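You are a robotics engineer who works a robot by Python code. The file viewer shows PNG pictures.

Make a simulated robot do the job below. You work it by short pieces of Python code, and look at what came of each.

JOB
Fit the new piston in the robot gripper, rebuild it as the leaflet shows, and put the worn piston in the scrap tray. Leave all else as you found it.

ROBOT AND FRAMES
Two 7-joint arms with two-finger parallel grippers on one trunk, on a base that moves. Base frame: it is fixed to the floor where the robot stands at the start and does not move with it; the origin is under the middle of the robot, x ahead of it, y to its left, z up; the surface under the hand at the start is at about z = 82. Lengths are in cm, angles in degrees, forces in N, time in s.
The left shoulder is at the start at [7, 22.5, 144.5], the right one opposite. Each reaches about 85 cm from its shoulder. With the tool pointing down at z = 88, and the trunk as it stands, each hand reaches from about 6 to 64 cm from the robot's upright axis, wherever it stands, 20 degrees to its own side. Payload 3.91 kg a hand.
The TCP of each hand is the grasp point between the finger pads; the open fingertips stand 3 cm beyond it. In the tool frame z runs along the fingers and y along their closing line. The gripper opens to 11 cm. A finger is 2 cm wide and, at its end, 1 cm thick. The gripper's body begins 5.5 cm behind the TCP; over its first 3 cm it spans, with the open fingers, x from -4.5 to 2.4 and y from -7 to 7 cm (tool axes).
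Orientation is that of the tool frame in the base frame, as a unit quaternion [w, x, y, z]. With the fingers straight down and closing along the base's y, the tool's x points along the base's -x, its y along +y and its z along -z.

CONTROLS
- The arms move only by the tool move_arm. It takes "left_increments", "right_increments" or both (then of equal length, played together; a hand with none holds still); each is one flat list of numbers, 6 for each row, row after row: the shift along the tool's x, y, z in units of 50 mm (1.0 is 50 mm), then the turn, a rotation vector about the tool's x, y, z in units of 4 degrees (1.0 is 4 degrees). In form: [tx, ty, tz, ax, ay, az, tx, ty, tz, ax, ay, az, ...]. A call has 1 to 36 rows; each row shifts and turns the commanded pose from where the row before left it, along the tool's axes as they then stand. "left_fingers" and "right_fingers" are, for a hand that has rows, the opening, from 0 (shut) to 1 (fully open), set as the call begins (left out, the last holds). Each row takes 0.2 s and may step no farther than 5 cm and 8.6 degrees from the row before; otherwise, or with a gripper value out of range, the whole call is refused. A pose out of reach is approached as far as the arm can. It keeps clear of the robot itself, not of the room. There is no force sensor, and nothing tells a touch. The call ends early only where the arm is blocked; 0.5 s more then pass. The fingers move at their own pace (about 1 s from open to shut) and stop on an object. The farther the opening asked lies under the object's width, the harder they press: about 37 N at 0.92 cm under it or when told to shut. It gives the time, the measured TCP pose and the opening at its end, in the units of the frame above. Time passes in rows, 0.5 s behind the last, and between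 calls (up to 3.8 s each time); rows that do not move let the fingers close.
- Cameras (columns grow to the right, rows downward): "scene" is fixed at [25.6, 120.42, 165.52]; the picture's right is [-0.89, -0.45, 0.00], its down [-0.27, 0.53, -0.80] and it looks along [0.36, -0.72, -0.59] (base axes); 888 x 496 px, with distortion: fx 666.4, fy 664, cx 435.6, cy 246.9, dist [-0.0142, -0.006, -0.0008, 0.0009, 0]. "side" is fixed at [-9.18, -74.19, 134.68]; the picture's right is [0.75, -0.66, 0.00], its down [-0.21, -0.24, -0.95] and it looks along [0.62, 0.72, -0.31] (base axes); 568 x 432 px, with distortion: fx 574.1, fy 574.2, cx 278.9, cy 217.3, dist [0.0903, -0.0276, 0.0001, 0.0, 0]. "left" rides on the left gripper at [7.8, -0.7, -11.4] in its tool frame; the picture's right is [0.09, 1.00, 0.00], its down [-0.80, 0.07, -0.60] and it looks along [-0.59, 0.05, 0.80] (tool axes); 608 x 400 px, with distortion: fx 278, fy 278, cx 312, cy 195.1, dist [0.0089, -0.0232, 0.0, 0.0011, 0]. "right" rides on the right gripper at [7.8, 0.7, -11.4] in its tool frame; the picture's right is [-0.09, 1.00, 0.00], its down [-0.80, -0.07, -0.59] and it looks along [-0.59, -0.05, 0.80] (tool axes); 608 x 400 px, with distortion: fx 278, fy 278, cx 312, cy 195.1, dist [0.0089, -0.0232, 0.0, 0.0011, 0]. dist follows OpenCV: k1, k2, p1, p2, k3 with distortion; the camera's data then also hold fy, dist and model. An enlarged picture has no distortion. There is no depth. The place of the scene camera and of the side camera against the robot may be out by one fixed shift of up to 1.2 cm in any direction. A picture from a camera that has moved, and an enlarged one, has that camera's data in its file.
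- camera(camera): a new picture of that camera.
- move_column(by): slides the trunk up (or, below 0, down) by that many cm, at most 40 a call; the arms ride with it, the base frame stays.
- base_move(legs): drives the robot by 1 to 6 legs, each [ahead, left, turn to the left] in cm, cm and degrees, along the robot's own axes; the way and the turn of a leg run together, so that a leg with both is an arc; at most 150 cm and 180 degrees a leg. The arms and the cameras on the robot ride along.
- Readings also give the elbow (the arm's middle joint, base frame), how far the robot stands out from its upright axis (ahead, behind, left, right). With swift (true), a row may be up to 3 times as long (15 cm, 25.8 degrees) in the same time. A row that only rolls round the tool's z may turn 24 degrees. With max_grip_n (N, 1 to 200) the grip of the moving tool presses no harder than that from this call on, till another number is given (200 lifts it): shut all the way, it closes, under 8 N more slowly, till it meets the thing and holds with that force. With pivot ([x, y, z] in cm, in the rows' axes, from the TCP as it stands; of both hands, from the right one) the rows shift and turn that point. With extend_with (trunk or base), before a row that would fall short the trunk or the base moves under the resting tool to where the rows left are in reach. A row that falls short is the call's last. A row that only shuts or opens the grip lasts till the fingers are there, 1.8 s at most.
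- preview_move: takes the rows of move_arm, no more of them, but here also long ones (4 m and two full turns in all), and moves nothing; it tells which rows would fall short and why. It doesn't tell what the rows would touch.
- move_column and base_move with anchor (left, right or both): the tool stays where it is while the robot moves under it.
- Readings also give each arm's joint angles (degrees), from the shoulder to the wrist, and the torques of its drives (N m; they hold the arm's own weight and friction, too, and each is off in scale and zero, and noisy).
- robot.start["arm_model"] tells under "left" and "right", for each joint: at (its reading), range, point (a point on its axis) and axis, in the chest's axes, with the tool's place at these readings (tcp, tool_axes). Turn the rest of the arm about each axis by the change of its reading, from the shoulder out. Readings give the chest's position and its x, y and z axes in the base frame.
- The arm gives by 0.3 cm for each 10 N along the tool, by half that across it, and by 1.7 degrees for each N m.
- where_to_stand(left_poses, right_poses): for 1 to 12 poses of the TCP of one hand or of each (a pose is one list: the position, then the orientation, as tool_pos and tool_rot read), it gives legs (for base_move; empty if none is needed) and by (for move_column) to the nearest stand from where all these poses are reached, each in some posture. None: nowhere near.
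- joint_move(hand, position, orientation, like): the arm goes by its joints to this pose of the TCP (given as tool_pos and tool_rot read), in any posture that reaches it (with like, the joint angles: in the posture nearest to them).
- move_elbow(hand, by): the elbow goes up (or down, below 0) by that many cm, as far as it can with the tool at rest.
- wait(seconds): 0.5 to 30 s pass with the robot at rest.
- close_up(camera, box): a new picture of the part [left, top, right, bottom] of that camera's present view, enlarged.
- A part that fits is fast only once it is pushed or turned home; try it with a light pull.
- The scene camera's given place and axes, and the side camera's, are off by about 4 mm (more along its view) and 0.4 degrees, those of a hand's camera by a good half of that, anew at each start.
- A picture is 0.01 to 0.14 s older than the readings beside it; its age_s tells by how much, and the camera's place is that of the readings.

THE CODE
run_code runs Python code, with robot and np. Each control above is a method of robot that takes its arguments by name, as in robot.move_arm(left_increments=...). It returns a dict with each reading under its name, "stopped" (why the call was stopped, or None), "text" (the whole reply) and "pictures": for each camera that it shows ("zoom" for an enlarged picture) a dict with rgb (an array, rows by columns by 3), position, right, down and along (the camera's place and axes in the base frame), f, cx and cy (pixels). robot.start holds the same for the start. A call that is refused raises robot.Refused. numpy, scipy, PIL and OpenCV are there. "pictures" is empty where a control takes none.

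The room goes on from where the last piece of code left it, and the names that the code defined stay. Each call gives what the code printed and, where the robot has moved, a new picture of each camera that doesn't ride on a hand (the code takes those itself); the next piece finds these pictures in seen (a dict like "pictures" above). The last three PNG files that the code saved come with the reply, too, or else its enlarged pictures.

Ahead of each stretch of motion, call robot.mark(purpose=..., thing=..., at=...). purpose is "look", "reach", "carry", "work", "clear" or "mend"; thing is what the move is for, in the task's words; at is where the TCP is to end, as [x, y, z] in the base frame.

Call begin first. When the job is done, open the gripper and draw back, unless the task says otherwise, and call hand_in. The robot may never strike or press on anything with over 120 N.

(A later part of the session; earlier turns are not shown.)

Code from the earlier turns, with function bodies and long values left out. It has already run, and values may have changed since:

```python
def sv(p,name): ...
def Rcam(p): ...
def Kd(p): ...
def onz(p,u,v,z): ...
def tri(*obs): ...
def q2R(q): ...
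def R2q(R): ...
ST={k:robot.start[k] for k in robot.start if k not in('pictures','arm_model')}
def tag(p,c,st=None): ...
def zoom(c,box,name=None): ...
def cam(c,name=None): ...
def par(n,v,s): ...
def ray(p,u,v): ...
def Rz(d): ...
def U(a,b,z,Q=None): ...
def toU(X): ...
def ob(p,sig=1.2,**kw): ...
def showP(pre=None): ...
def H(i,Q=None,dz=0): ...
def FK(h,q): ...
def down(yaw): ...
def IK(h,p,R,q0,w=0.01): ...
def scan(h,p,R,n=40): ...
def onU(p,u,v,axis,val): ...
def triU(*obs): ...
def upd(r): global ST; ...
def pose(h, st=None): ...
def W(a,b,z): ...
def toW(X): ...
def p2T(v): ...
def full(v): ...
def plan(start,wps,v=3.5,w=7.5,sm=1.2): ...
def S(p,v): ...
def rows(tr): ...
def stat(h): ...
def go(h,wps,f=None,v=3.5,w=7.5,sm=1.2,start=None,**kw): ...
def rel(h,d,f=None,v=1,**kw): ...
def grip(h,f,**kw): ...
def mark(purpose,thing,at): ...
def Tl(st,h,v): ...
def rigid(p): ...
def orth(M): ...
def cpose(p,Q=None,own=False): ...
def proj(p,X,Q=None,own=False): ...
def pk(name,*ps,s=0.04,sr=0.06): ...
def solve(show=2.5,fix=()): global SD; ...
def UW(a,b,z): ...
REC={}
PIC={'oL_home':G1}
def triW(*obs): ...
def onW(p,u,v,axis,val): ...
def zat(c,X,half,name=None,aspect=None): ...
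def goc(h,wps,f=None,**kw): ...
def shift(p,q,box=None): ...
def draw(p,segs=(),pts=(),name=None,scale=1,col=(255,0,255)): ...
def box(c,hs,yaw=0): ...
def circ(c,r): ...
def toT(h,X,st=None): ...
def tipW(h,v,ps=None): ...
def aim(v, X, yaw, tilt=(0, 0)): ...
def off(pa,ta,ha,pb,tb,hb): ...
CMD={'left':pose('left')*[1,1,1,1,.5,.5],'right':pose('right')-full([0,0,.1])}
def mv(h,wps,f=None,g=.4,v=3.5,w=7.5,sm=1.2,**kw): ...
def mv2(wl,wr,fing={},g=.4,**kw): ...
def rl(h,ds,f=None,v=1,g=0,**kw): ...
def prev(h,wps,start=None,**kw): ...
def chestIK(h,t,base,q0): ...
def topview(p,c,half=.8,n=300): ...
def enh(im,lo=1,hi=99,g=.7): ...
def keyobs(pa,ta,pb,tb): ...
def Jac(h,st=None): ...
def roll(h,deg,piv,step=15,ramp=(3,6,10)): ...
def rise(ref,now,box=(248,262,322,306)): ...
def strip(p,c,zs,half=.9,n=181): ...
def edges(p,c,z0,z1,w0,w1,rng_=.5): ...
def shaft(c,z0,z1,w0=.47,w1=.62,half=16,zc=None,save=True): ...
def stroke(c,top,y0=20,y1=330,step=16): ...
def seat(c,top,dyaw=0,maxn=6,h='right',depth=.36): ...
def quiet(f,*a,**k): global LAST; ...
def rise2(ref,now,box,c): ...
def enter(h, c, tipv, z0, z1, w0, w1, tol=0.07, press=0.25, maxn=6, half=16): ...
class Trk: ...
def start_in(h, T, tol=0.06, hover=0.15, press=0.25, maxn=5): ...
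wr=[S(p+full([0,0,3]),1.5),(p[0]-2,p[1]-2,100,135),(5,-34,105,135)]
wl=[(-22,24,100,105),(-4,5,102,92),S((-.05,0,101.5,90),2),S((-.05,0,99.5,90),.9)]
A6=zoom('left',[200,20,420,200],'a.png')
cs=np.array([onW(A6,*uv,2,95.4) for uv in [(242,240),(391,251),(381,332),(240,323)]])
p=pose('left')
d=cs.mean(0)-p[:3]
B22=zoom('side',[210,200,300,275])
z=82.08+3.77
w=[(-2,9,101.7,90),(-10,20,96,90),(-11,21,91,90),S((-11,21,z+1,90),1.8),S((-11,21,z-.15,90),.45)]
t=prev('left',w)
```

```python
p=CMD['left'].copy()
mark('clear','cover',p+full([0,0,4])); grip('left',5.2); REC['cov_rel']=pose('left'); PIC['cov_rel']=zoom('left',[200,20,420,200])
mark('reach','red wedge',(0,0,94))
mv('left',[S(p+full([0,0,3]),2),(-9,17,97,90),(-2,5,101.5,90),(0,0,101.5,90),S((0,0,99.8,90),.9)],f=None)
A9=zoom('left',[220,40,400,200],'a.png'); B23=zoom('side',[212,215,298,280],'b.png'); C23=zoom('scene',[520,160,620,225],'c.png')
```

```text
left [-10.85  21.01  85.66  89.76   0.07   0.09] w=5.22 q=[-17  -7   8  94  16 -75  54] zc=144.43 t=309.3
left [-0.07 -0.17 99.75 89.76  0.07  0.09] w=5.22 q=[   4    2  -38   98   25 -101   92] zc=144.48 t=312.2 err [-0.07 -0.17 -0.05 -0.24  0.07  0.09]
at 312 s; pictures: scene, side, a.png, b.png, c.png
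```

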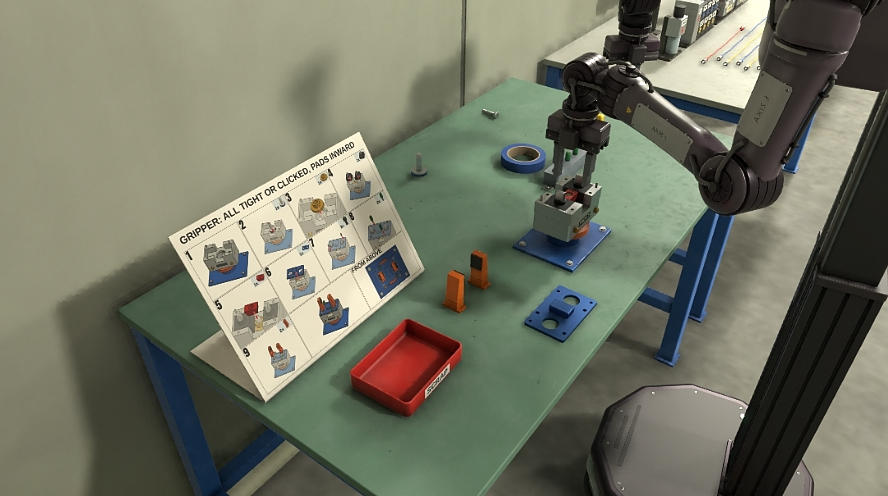

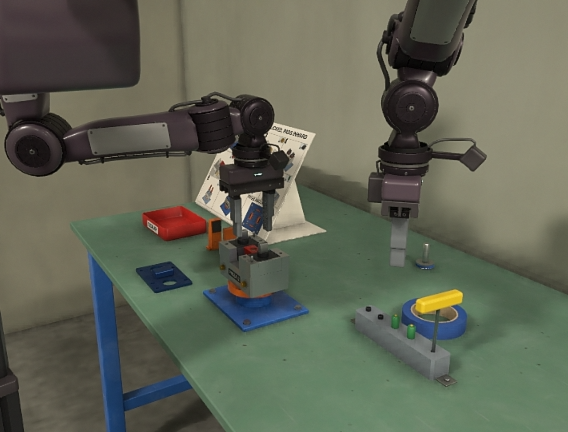

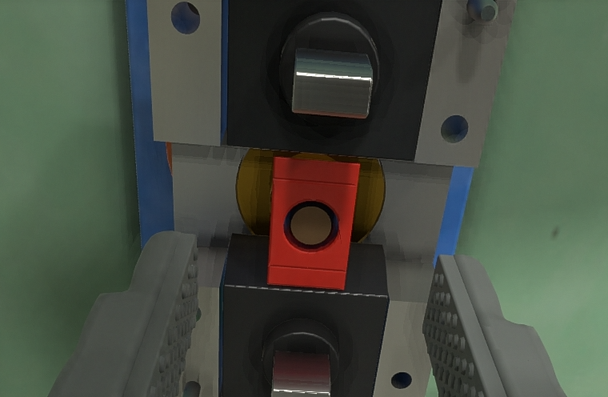

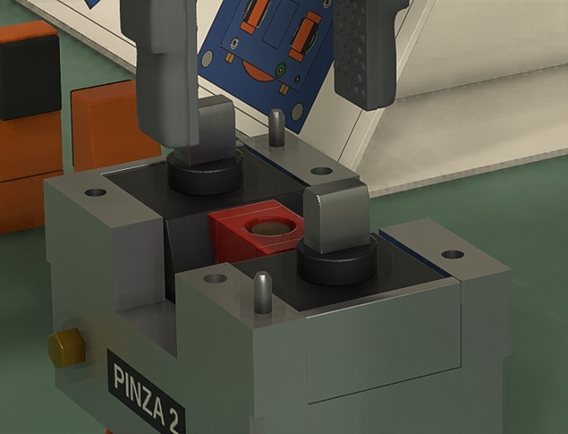

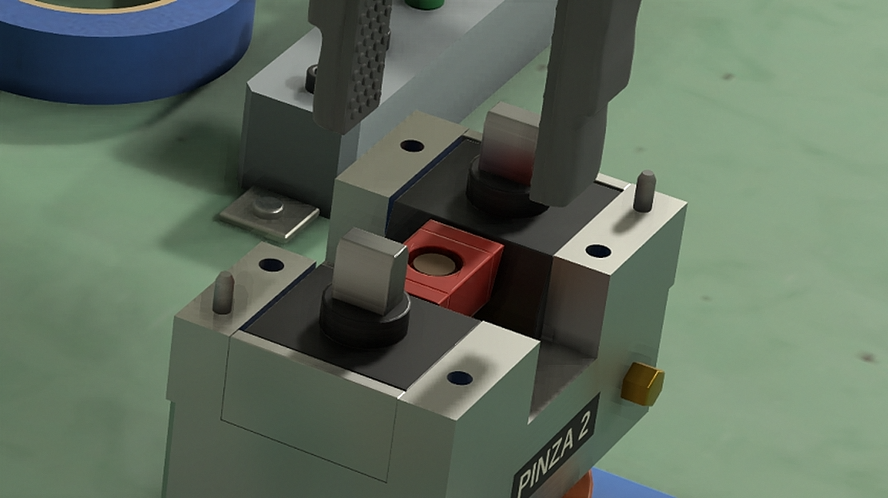

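```python
print('rod top',triW((A9,311,227),(B23,270,229),(C23,435,264)))
print('wedge BR',triW((A9,274,157),(C23,432,219)),'FR',triW((A9,360,163),(C23,504,244)))
print('wedge FL',triW((A9,346,290),(B23,207,212)),'BL',triW((A9,267,284),(B23,273,198)))
print('jawR inner top F',triW((A9,415,162),(C23,552,255)),'B',triW((A9,228,145),(C23,395,200)))
print('jawL inner top F',triW((A9,388,297),(B23,164,217)), onW(A9,222,283,2,93.45))
print('notch R top F',triW((A9,479,166),(C23,612,276),(B23,176,273)))
print('notch L top F',triW((B23,109,224),(C23,540,342)))
print('notch floor F',triW((B23,177,358),(C23,598,358)),triW((B23,116,311),(C23,527,422)))
print('postR',[onW(A9,*uv,2,96.2) for uv in [(295,74),(372,79),(369,117),(292,110)]])
print('postL',[onW(A9,*uv,2,96.2) for uv in [(274,392),(330,395)]], triW((B23,211,100),(C23,371,240)))
print('holes',triW((A9,186,17),(B23,453,254),(C23,412,146)),triW((B23,94,192),(C23,460,378),(A9,401,380)),triW((A9,454,128),(B23,215,278),(C23,598,251)),triW((B23,321,171),(C23,271,265)))
print('pins',triW((B23,263,272),(C23,647,173)),triW((B23,277,110),(C23,226,273)))
```

```text
rod top (array([-0.05, -0.02, 93.37]), array([0.02, 0.02, 0.02]))
wedge BR (array([ 1.03, -1.85, 93.48]), array([0.02, 0.02])) FR (array([-1.14, -1.87, 93.48]), array([0., 0.]))
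wedge FL (array([-1.18,  1.74, 93.54]), array([0.02, 0.02])) BL (array([ 1.05,  1.78, 93.49]), array([0.01, 0.01]))
jawR inner top F (array([-2.49, -2.02, 93.56]), array([0.03, 0.03])) B (array([ 2.22, -2.06, 93.53]), array([0.01, 0.01]))
jawL inner top F (array([-2.45,  1.9 , 93.57]), array([0.03, 0.03])) [ 2.33  1.87 93.45]
notch R top F (array([-4.16, -2.06, 93.56]), array([0.01, 0.05, 0.05]))
notch L top F (array([-4.17,  2.1 , 93.63]), array([0.03, 0.03]))
notch floor F (array([-4.17, -2.02, 90.99]), array([0.03, 0.03])) (array([-4.1 ,  1.92, 90.99]), array([0., 0.]))
postR [array([ 0.66, -4.44, 96.2 ]), array([-0.88, -4.47, 96.2 ]), array([-0.92, -3.74, 96.2 ]), array([ 0.68, -3.74, 96.2 ])]
postL [array([ 0.66,  3.54, 96.2 ]), array([-0.85,  3.52, 96.2 ])] (array([ 0.1 ,  3.86, 96.05]), array([0.06, 0.06]))
holes (array([ 3.2 , -4.84, 93.56]), array([0.02, 0.02, 0.02])) (array([-3.3 ,  4.78, 93.56]), array([0.02, 0.01, 0.03])) (array([-3.34, -2.93, 93.57]), array([0.02, 0.02, 0.01])) (array([ 3.27,  2.87, 93.54]), array([0., 0.]))
pins (array([-3.28, -5.6 , 94.68]), array([0.02, 0.02])) (array([ 3.24,  5.53, 94.65]), array([0.01, 0.01]))
at 312 s; pictures: none, as the robot has not moved
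```

```python
print([onW(A9,*uv,2,z) for uv in [(232,234),(386,245)] for z in (91,91.5)])
p=pose('left'); d=np.array([-.06,-.05,95.0])-p[:3]; print(d)
rl('left',[S((d[0],d[1],-1.5,.2),.8),S((d[0],d[1],d[2],.2),.8)],f=3.6,g=.4)
A10=zoom('left',[220,60,400,220],'a.png')
grip('left',0); REC['wd_home']=pose('left'); PIC['wd_home']=zoom('left',[220,60,400,220],'b.png'); zoom('side',[212,215,298,280],'c.png');
```

```text
[array([ 2.27,  1.47, 91.  ]), array([ 2.23,  1.24, 91.5 ]), array([-2.54,  1.45, 91.  ]), array([-2.46,  1.22, 91.5 ])]
[ 0.01  0.12 -4.75]
left [-0.03  0.06 94.81 89.69  0.15  0.18] w=3.63 q=[  2   0 -35  90  24 -92  90] zc=144.48 t=314.1 err [-0.01  0.01 -0.22 -0.42  0.12  0.14]
left [ 0.01  0.04 94.86 90.17  0.22  0.26] w=2.3 q=[  2   0 -35  90  25 -93  90] zc=144.48 t=314.9
at 315 s; pictures: scene, side, a.png, b.png, c.png
```

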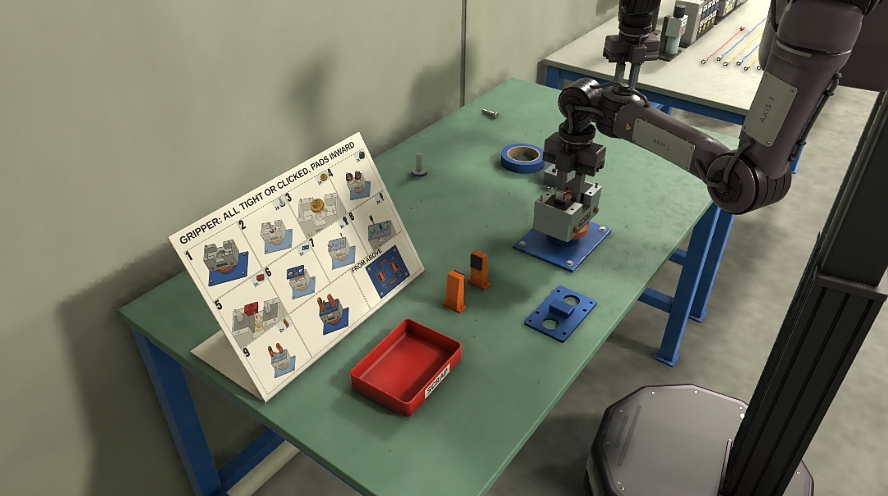

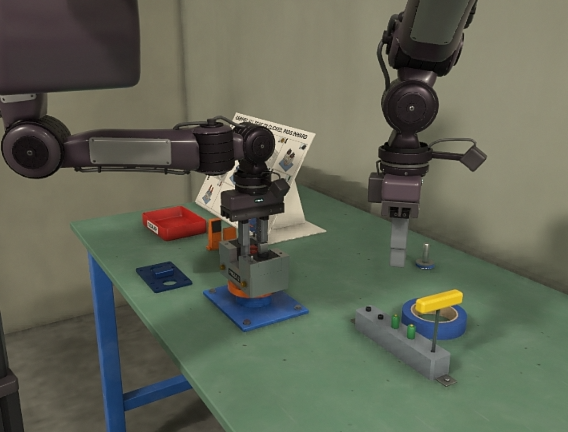

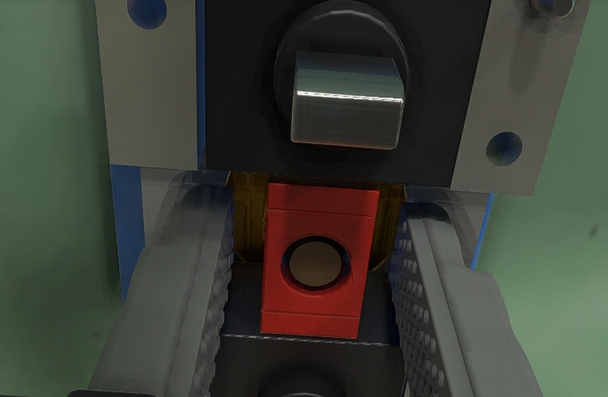

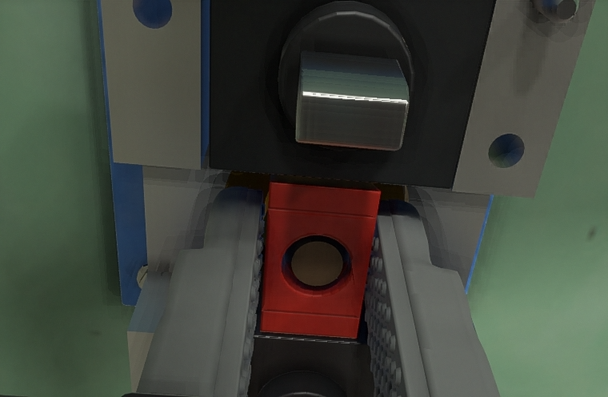

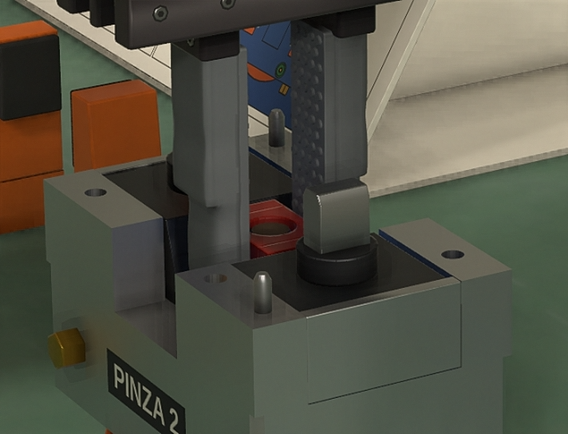

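```python
mark('work','pull the wedge off the piston rod',pose('left')+full([0,0,5]))
rl('left',[S((0,0,1.3),.3)])
A11=zoom('left',[220,60,400,220],'a.png'); zoom('side',[212,215,298,280],'b.png'); zoom('scene',[520,160,620,225],'c.png'); print(ST['left_joint torques'])
```

```text
left [ 0.07 -0.03 96.21 90.17  0.09 -0.07] w=2.16 q=[  3   1 -36  92  25 -94  91] zc=144.48 t=316.5 err [ 0.09 -0.08 -0.03  0.23  0.01 -0.16]
[8.22, -5.71, 0.24, 8.41, 0.24, -0.2, -0.12]
at 317 s; pictures: scene, side, a.png, b.png, c.png
```

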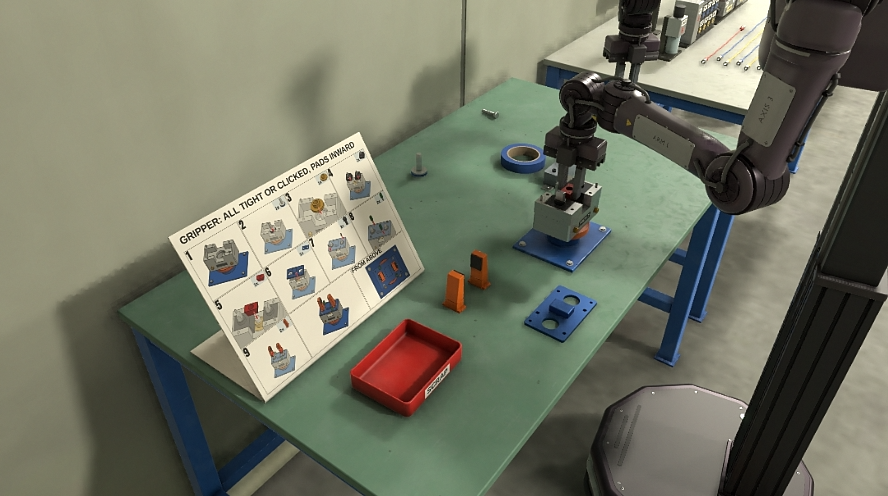

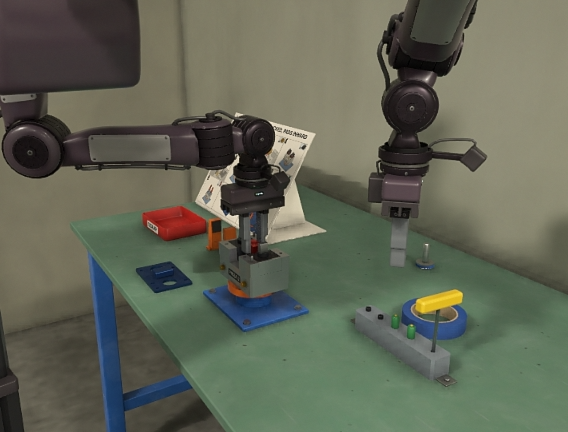

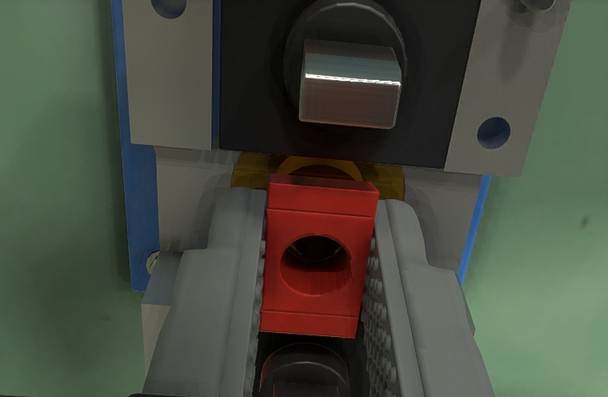

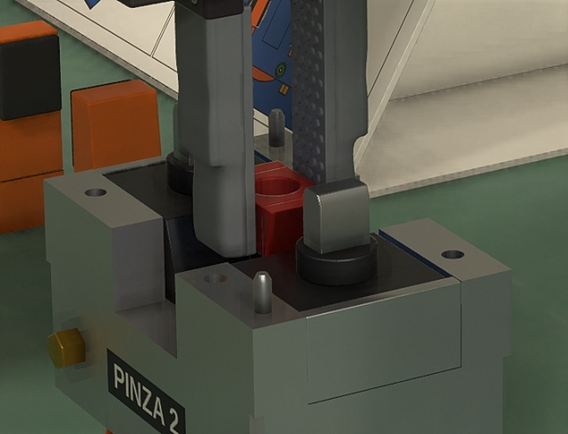

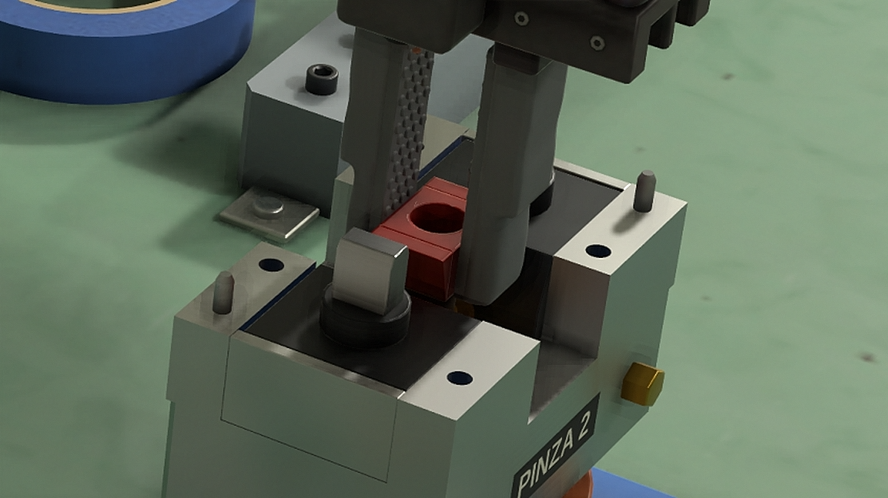

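```python
rl('left',[S((0,0,1),.5),S((0,0,4.4),1.1)],g=.3)
A12=zoom('left',[220,60,400,220],'a.png'); B24=zoom('side',[212,205,298,270],'b.png'); C24=zoom('scene',[520,150,620,215],'c.png')
```

```text
left [ -0.16   0.01 100.63  90.17   0.09  -0.07] w=2.16 q=[   5    3  -38   99   26 -102   93] zc=144.48 t=318.4 err [-0.14 -0.04 -0.01  0.23  0.01 -0.16]
at 318 s; pictures: scene, side, a.png, b.png, c.png
```

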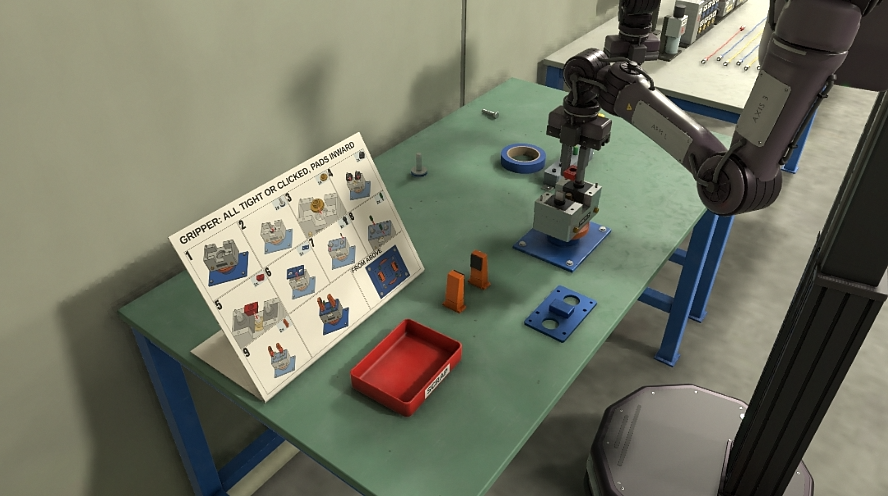

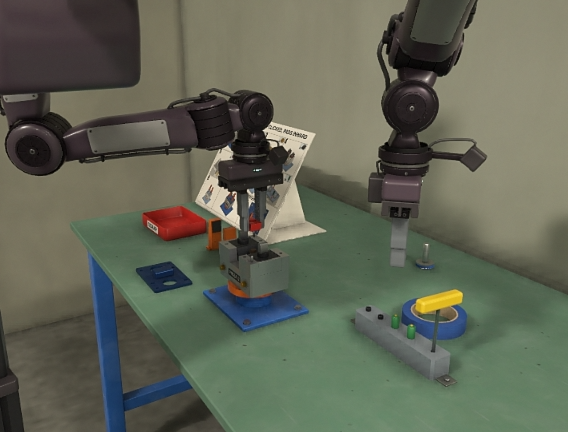

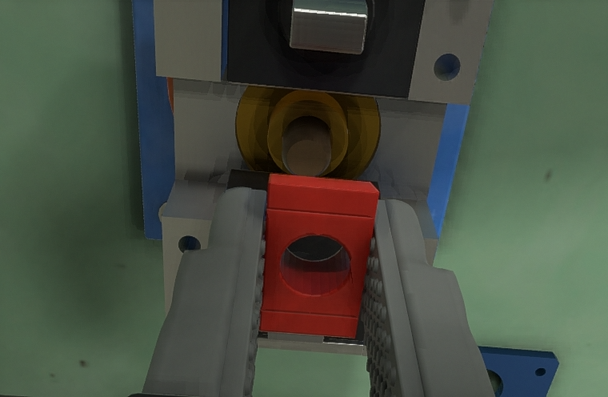

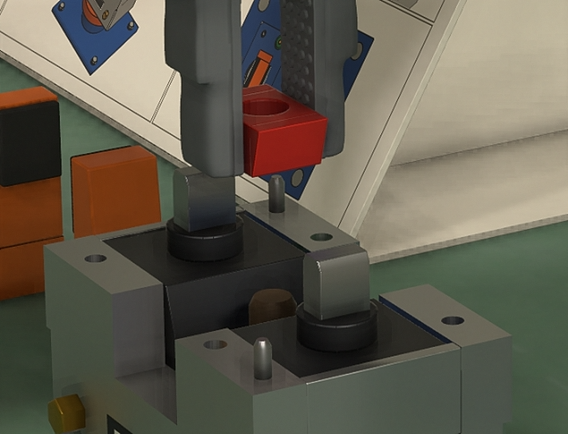

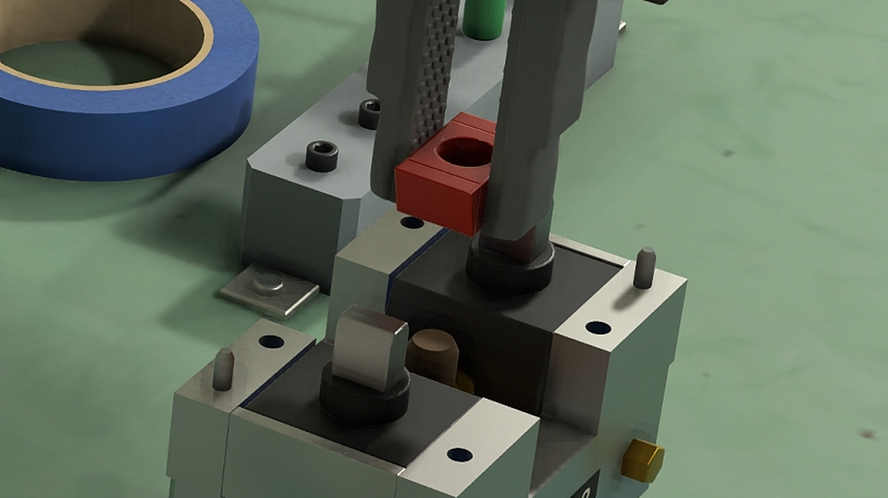

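```python
print(onW(B24,258,131,0,-1.25),onW(B24,251,175,0,-1.25),onW(C24,474,194,0,-1.25),onW(C24,472,236,0,-1.25))
print('rod',triW((B24,271,294),(C24,431,340),(A12,306,157)))
z=82.08+2.95
w=[(-2,10,101,90),(-9,29,95,90),(-10,33.5,90,90),S((-10,33.5,z+1,90),1.8),S((-10,33.5,z-.1,90),.45)]
t=prev('left',w);print(t)
if t.startswith('every'):
    mark('carry','red wedge to the bench',(-10,33.5,z)); mv('left',w,g=.2)
    REC['wd_park']=pose('left'); PIC['wd_park']=zoom('left',[220,60,400,220],'a.png'); zat('scene',(-10,33.5,83.5),25,'b.png'); zat('side',(-10,33.5,83.5),25,'c.png')
```

```text
[-1.25 -1.75 99.13] [-1.25 -1.29 97.68] [-1.25  1.47 98.99] [-1.25  1.23 97.62]
rod (array([ 0.03, -0.01, 93.37]), array([0.02, 0.01, 0.02]))
every row is in reach
left [-10.05  33.41  84.89  90.17   0.09  -0.07] w=2.16 q=[ -3  -6  29  82  13 -76  38] zc=144.52 t=322.2 err [-0.05 -0.09 -0.04  0.17  0.09 -0.07]
at 322 s; pictures: scene, side, a.png, b.png, c.png
```

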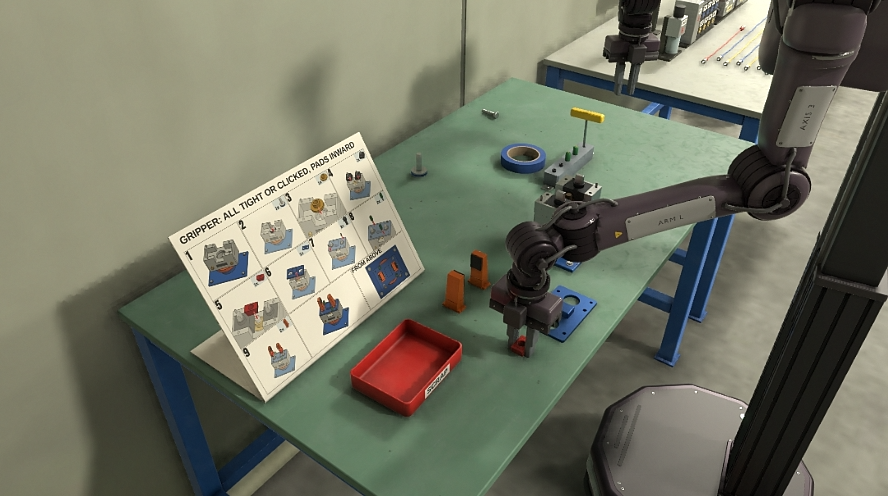

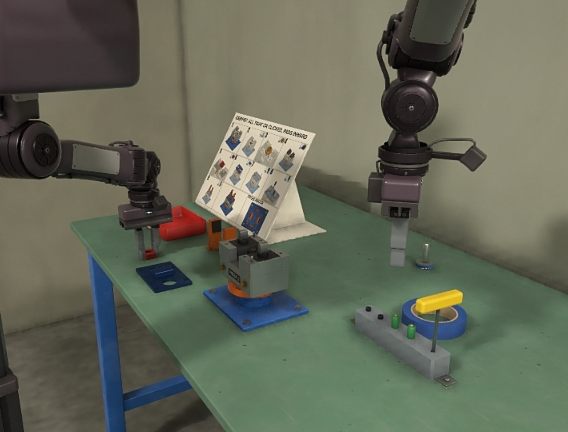

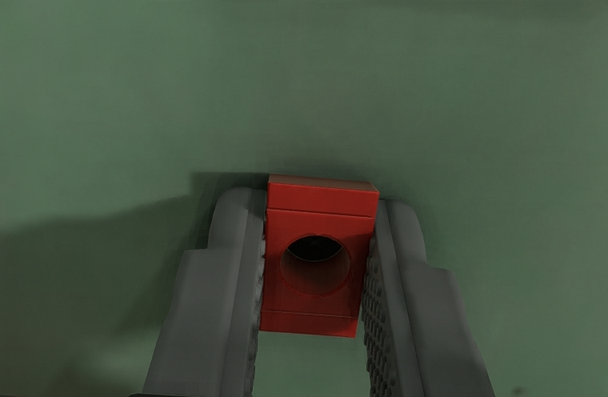

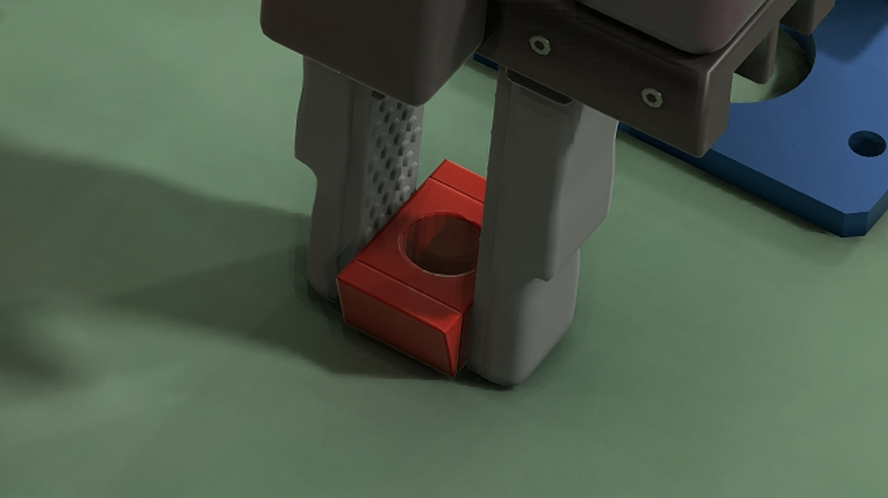

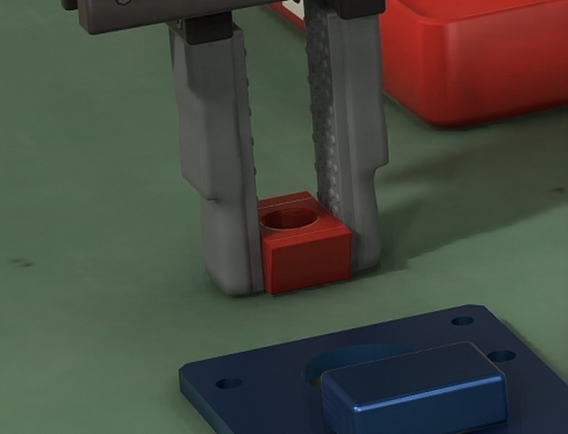

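```python
p=CMD['left'].copy()
mark('clear','red wedge',p+full([0,0,4])); grip('left',3.4); REC['wd_rel']=pose('left'); PIC['wd_rel']=zoom('left',[220,60,400,220])
mark('reach','left jaw',(0,3.9,97.5))
mv('left',[S(p+full([0,0,3]),2),(-8,27,97,90),(-1.5,9,101.5,90),(-.08,3.95,101.5,90),S((-.08,3.95,99.8,90),.9)])
A13=zoom('left',[220,60,400,220],'a.png'); zat('scene',(-10,33.5,83.5),25,'b.png');
```

```text
left [-10.02  33.34  85.01  90.17   0.16   0.01] w=3.44 q=[ -3  -6  29  82  13 -76  38] zc=144.52 t=322.9
left [-0.06  3.87 99.8  90.17  0.16  0.01] w=3.44 q=[   2    4  -32  100   24 -101   88] zc=144.59 t=326.4 err [ 0.02 -0.08  0.    0.17  0.16  0.01]
at 326 s; pictures: scene, side, a.png, b.png
```

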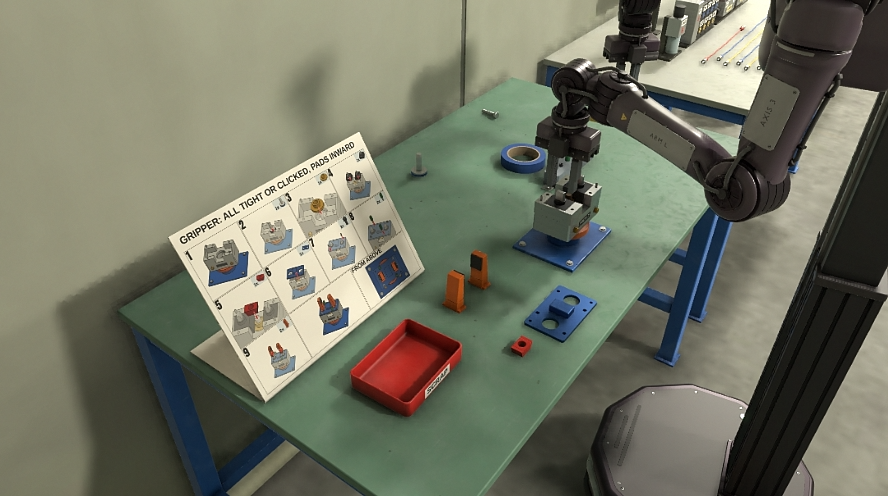

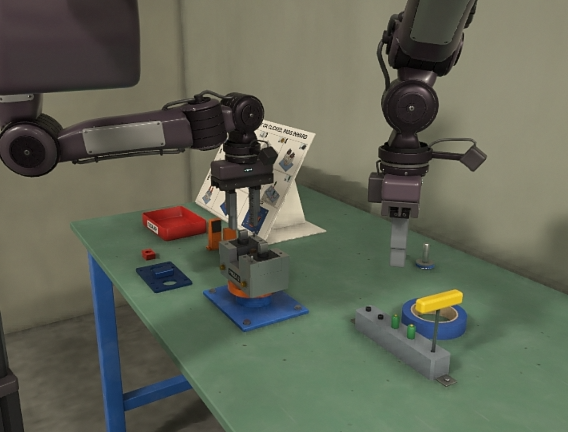

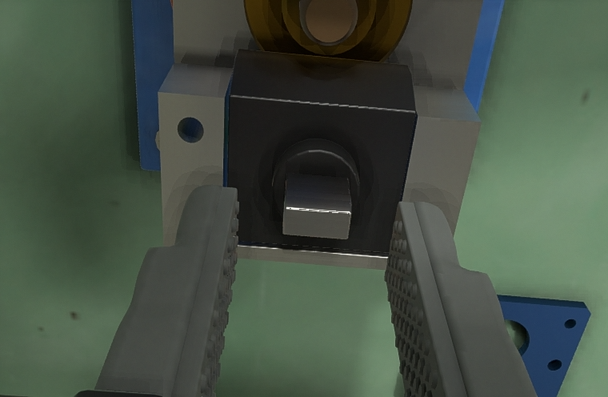

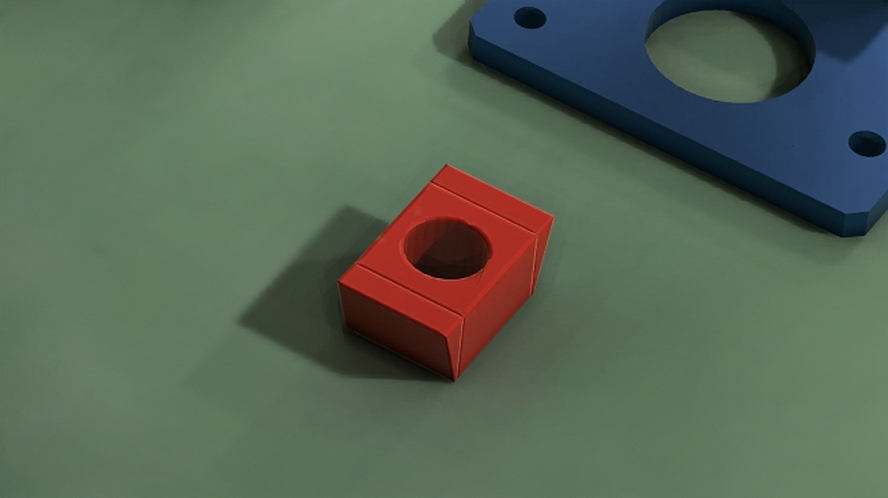

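```python
cs=np.array([onW(A13,*uv,2,96.2) for uv in [(284,208),(351,212),(349,239),(283,235)]]); print(cs.mean(0))
print('jaw',[onW(A13,*uv,2,93.53) for uv in [(229,96),(416,110),(300,247)]],'pocket',[onW(A13,*uv,2,93.56) for uv in [(224,95),(418,113),(300,252)]],'bottom',[onW(A13,*uv,2,91) for uv in [(238,48),(409,64)]])
p=pose('left'); d=cs.mean(0)-p[:3]; d[2]=97.55-p[2]; print(d)
rl('left',[S((d[0]*.8,d[1]*.8,-1),.7),S((d[0]*.8,d[1]*.8,d[2]),.7)],g=.4)
grip('left',0); REC['jL_home']=pose('left'); PIC['jL_home']=zoom('left',[220,60,400,220],'a.png')
mark('work','lift the left jaw out',pose('left')+full([0,0,6]))
rl('left',[S((0,0,.8),.3),S((0,0,3),.7),S((0,0,5.2),1.1)],g=.3)
A14=zoom('left',[220,60,400,220],'b.png'); B25=zoom('side',[205,205,298,275],'c.png'); C25=zoom('scene',[520,150,620,215])
```

```text
[-0.16  3.98 96.2 ]
jaw [array([ 2.21,  2.02, 93.53]), array([-2.51,  1.94, 93.53]), array([ 0.09,  6.14, 93.53])] pocket [array([ 2.34,  1.99, 93.56]), array([-2.57,  2.  , 93.56]), array([ 0.08,  6.29, 93.56])] bottom [array([ 2.21,  1.5 , 91.  ]), array([-2.56,  1.5 , 91.  ])]
[-0.09  0.11 -2.25]
left [-0.12  3.97 97.63 90.17  0.16  0.01] w=3.44 q=[  1   3 -30  97  24 -97  87] zc=144.59 t=327.6 err [ 0.03 -0.03  0.08  0.1   0.1   0.01]
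left [-0.09  3.97 97.5  89.76  0.07  0.09] w=1.55 q=[  1   3 -30  97  23 -97  87] zc=144.59 t=328.4
left [ -0.27   3.99 102.73  89.76   0.24   0.1 ] w=1.54 q=[   3    6  -32  105   24 -106   89] zc=144.46 t=331.0 err [-0.13 -0.01 -0.05 -0.35  0.13  0.09]
at 331 s; pictures: scene, side, a.png, b.png, c.png
```

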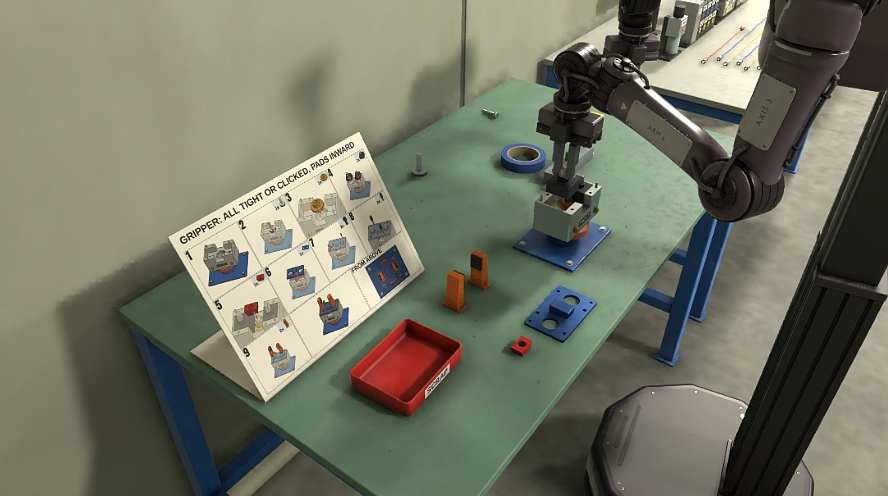

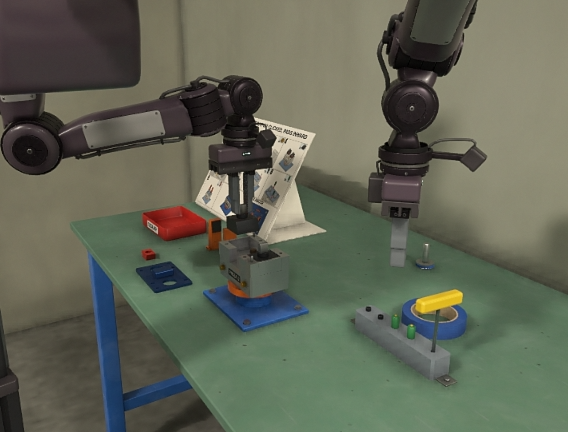

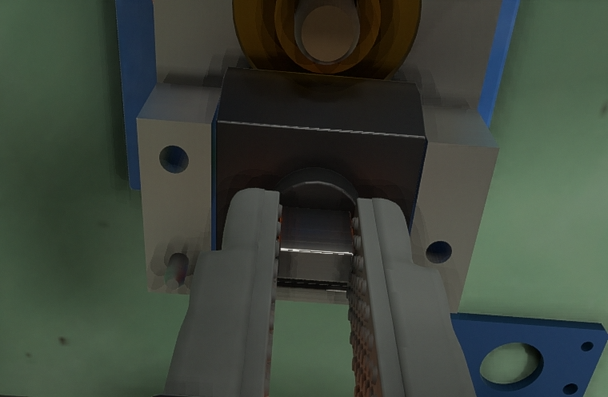

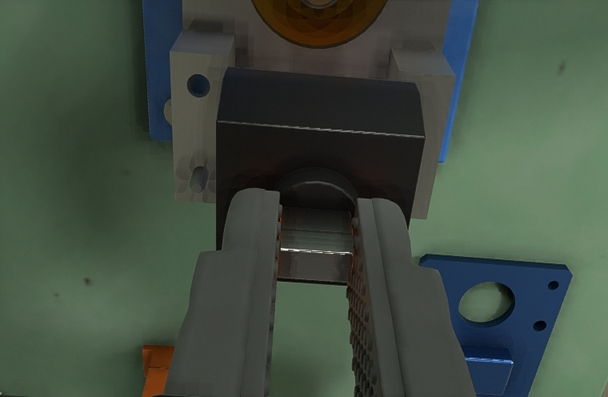

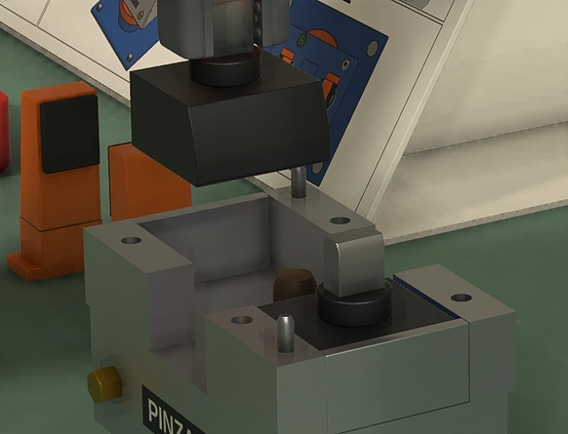

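```python
print(onW(B25,195,186,0,-2.62),onW(B25,190,111,0,-2.62))
z=82.03+6.5
w=[(-.8,10,102.7,90),(-2,24,98,90),(-2,27.5,93.5,90),S((-2,27.5,z+1,90),1.8),S((-2,27.5,z-.15,90),.45)]
t=prev('left',w);print(t)
if t.startswith('every'):
    mark('carry','left jaw to the bench',(-2,27.5,z)); mv('left',w,g=.2)
    REC['jL_park']=pose('left'); PIC['jL_park']=zoom('left',[220,60,400,220],'a.png'); zat('scene',(-2,27.5,84),25,'b.png')
```

```text
[-2.62  1.44 96.33] [-2.62  1.64 98.73]
every row is in reach
left [-1.99 27.57 88.26 89.76 -0.09  0.07] w=0.0 q=[  1  -2  12  81  16 -81  51] zc=144.49 t=334.3 err [ 0.01  0.07 -0.12 -0.24 -0.09  0.07]
at 334 s; pictures: scene, side, a.png, b.png
```

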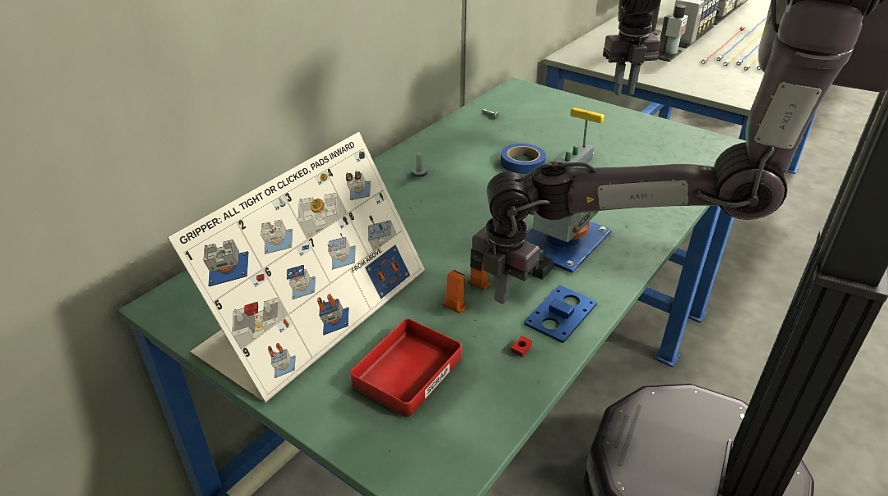

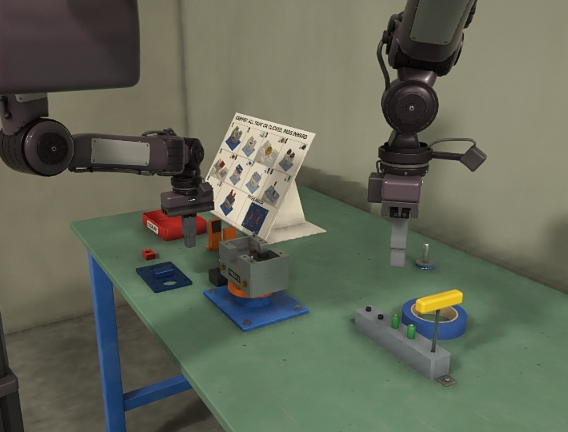

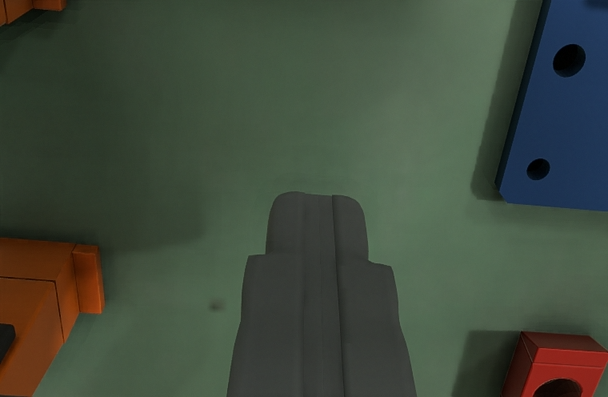

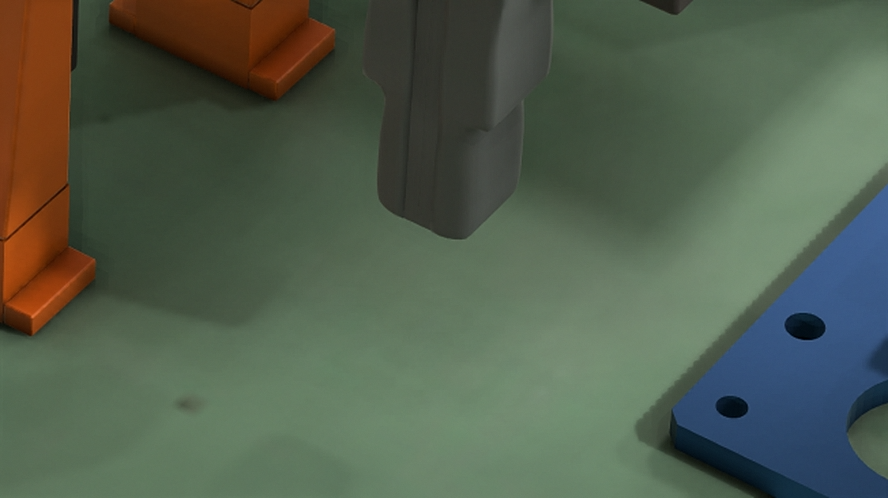

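```python
Jl=cam('left','a.png'); Js=zoom('side',[185,235,275,305],'b.png'); Jc=zoom('scene',[490,225,610,300],'c.png')
```

```text
at 334 s; pictures: a.png, b.png, c.png
```

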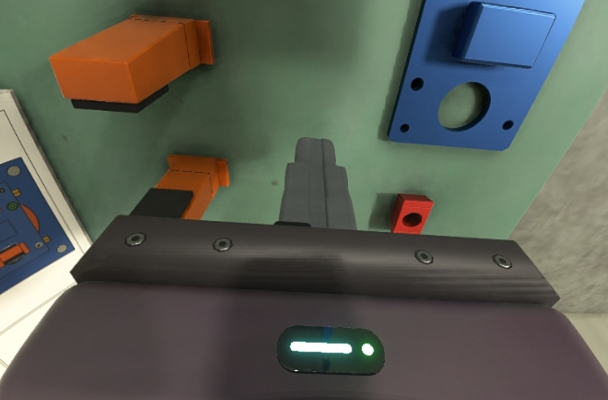

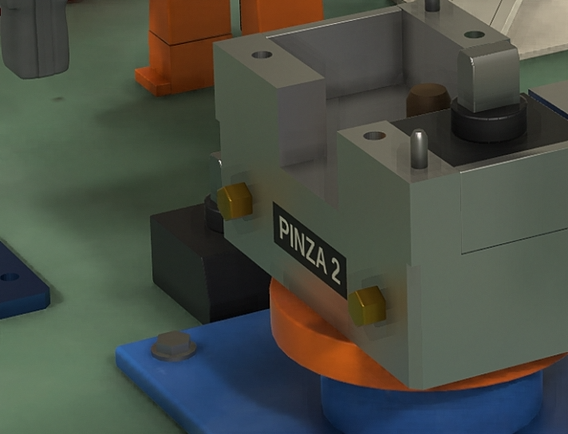

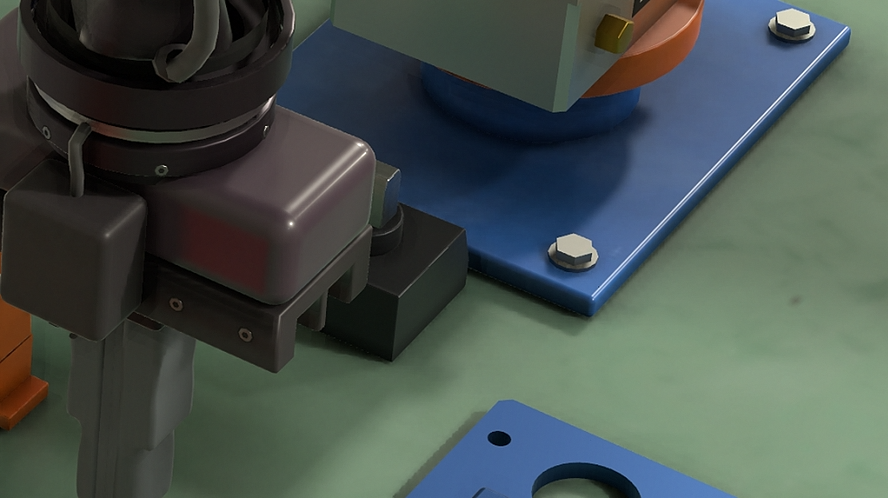

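```python
p=CMD['left'].copy()
mark('reach','right jaw',(0,-4.1,97.5))
mv('left',[S(p+full([0,-1,5]),2.5),(-1,17,99,90)],f=3.4,g=.3)
A15=zoom('left',[200,0,420,180],'a.png'); Jc2=zoom('scene',[505,235,585,290],'b.png')
mv('left',[(-.3,6,101.5,90),(-.12,-4.1,101.5,90),S((-.12,-4.1,99.8,90),.9)])
A13=zoom('left',[220,60,400,220],'c.png')
```

```text
left [-0.98 17.13 99.17 89.76 -0.01  0.16] w=3.44 q=[  -3    5  -11  103   25 -100   66] zc=144.49 t=336.0 err [ 0.02  0.13  0.17 -0.24 -0.01  0.16]
left [-0.08 -4.09 99.7  90.33 -0.31 -0.19] w=3.44 q=[   7    0  -44   95   31 -100   94] zc=144.54 t=338.5 err [ 0.04  0.01 -0.1   0.33 -0.31 -0.19]
at 338 s; pictures: scene, side, a.png, b.png, c.png
```

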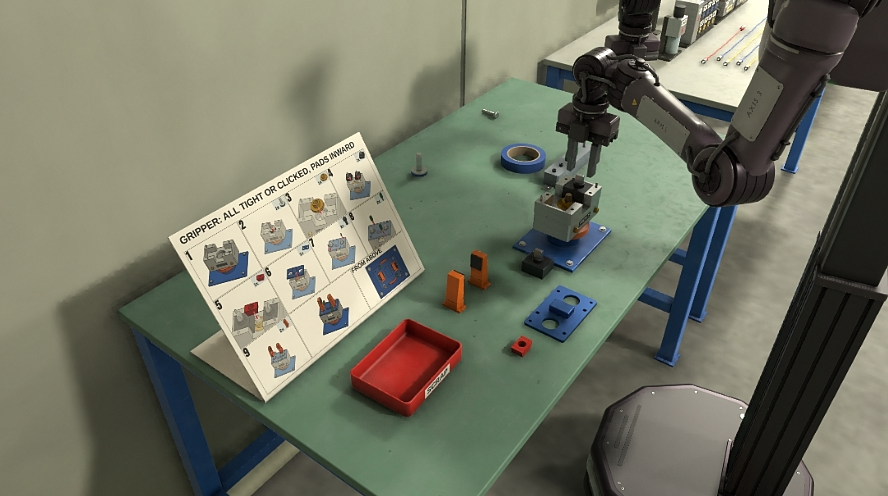

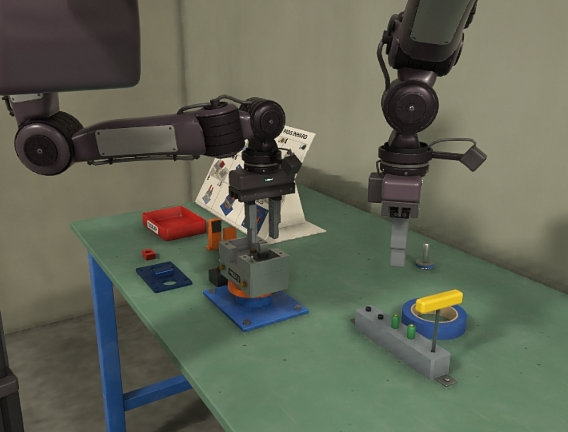

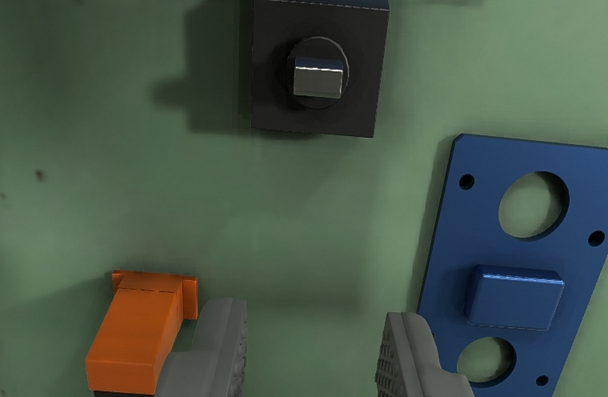

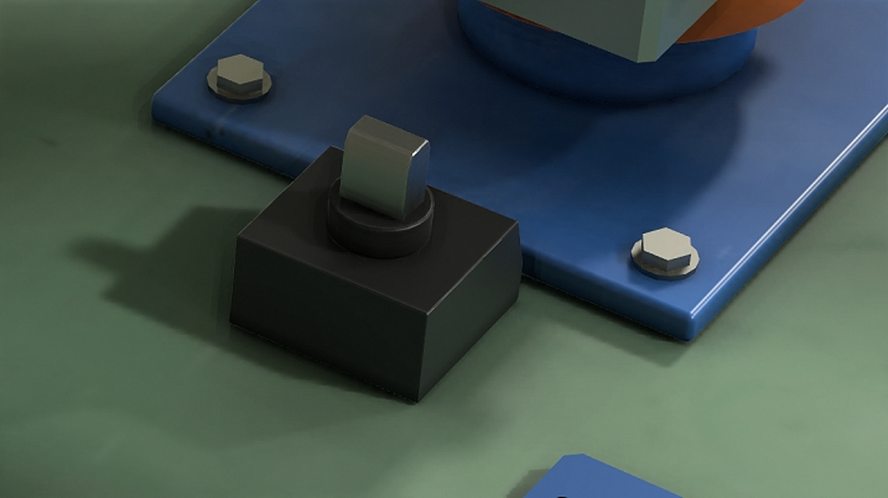

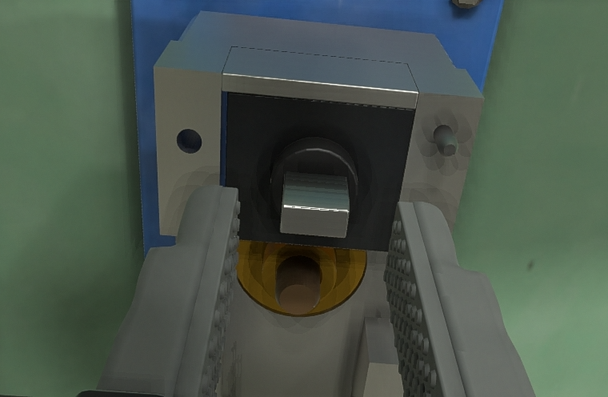

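```python
jl=np.array([onW(A15,*uv,2,87.25) for uv in [(294,69),(342,71),(341,97),(293,95)]]); print('jaw L post',jl.mean(0), [onW(A15,*uv,2,84.58) for uv in [(252,128),(374,137)]])
cs=np.array([onW(A13,*uv,2,96.2) for uv in [(282,205),(349,210),(346,238),(280,233)]]); print(cs.mean(0))
print('pocket',[onW(A13,*uv,2,93.56) for uv in [(222,92),(417,110)]])
p=pose('left'); d=cs.mean(0)-p[:3]; d[2]=97.42-p[2]; print(d)
rl('left',[S((d[0]*.8,d[1]*.8,-1),.7),S((d[0]*.8,d[1]*.8,d[2]),.7)],g=.4)
grip('left',0); REC['jR_home']=pose('left'); PIC['jR_home']=zoom('left',[220,60,400,220],'a.png')
mark('work','lift the right jaw out',pose('left')+full([0,0,5]))
rl('left',[S((0,0,.8),.3),S((0,0,3),.7),S((0,0,4.8),1.0)],g=.3)
A14=zoom('left',[220,60,400,220],'b.png'); B25=zoom('side',[215,205,308,275],'c.png'); print(ST['left_joint torques'])
```

```text
jaw L post [-0.82 12.4  87.25] [array([ 1.48, 14.43, 84.58]), array([-3.24, 14.36, 84.58])]
[-0.08 -4.09 96.2 ]
pocket [array([ 2.4 , -6.09, 93.56]), array([-2.5 , -6.1 , 93.56])]
[-0.   -0.   -2.28]
left [ 0.05 -4.3  97.5  90.33 -0.22 -0.26] w=3.44 q=[  6  -1 -43  91  31 -96  92] zc=144.54 t=339.7 err [ 0.16 -0.2   0.02  0.2  -0.1  -0.19]
left [ 0.07 -4.37 97.55 90.33 -0.31 -0.19] w=1.56 q=[  6  -1 -43  91  31 -96  92] zc=144.54 t=340.5
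left [ -0.07  -4.2  102.41  90.33  -0.31  -0.19] w=1.56 q=[   9    2  -45   98   31 -105   95] zc=144.43 t=342.9 err [-0.03 -0.02  0.12  0.12 -0.15 -0.04]
[9.3, -7.54, 1.5, 9.77, 0.17, -0.11, -0.13]
at 343 s; pictures: scene, side, a.png, b.png, c.png
```

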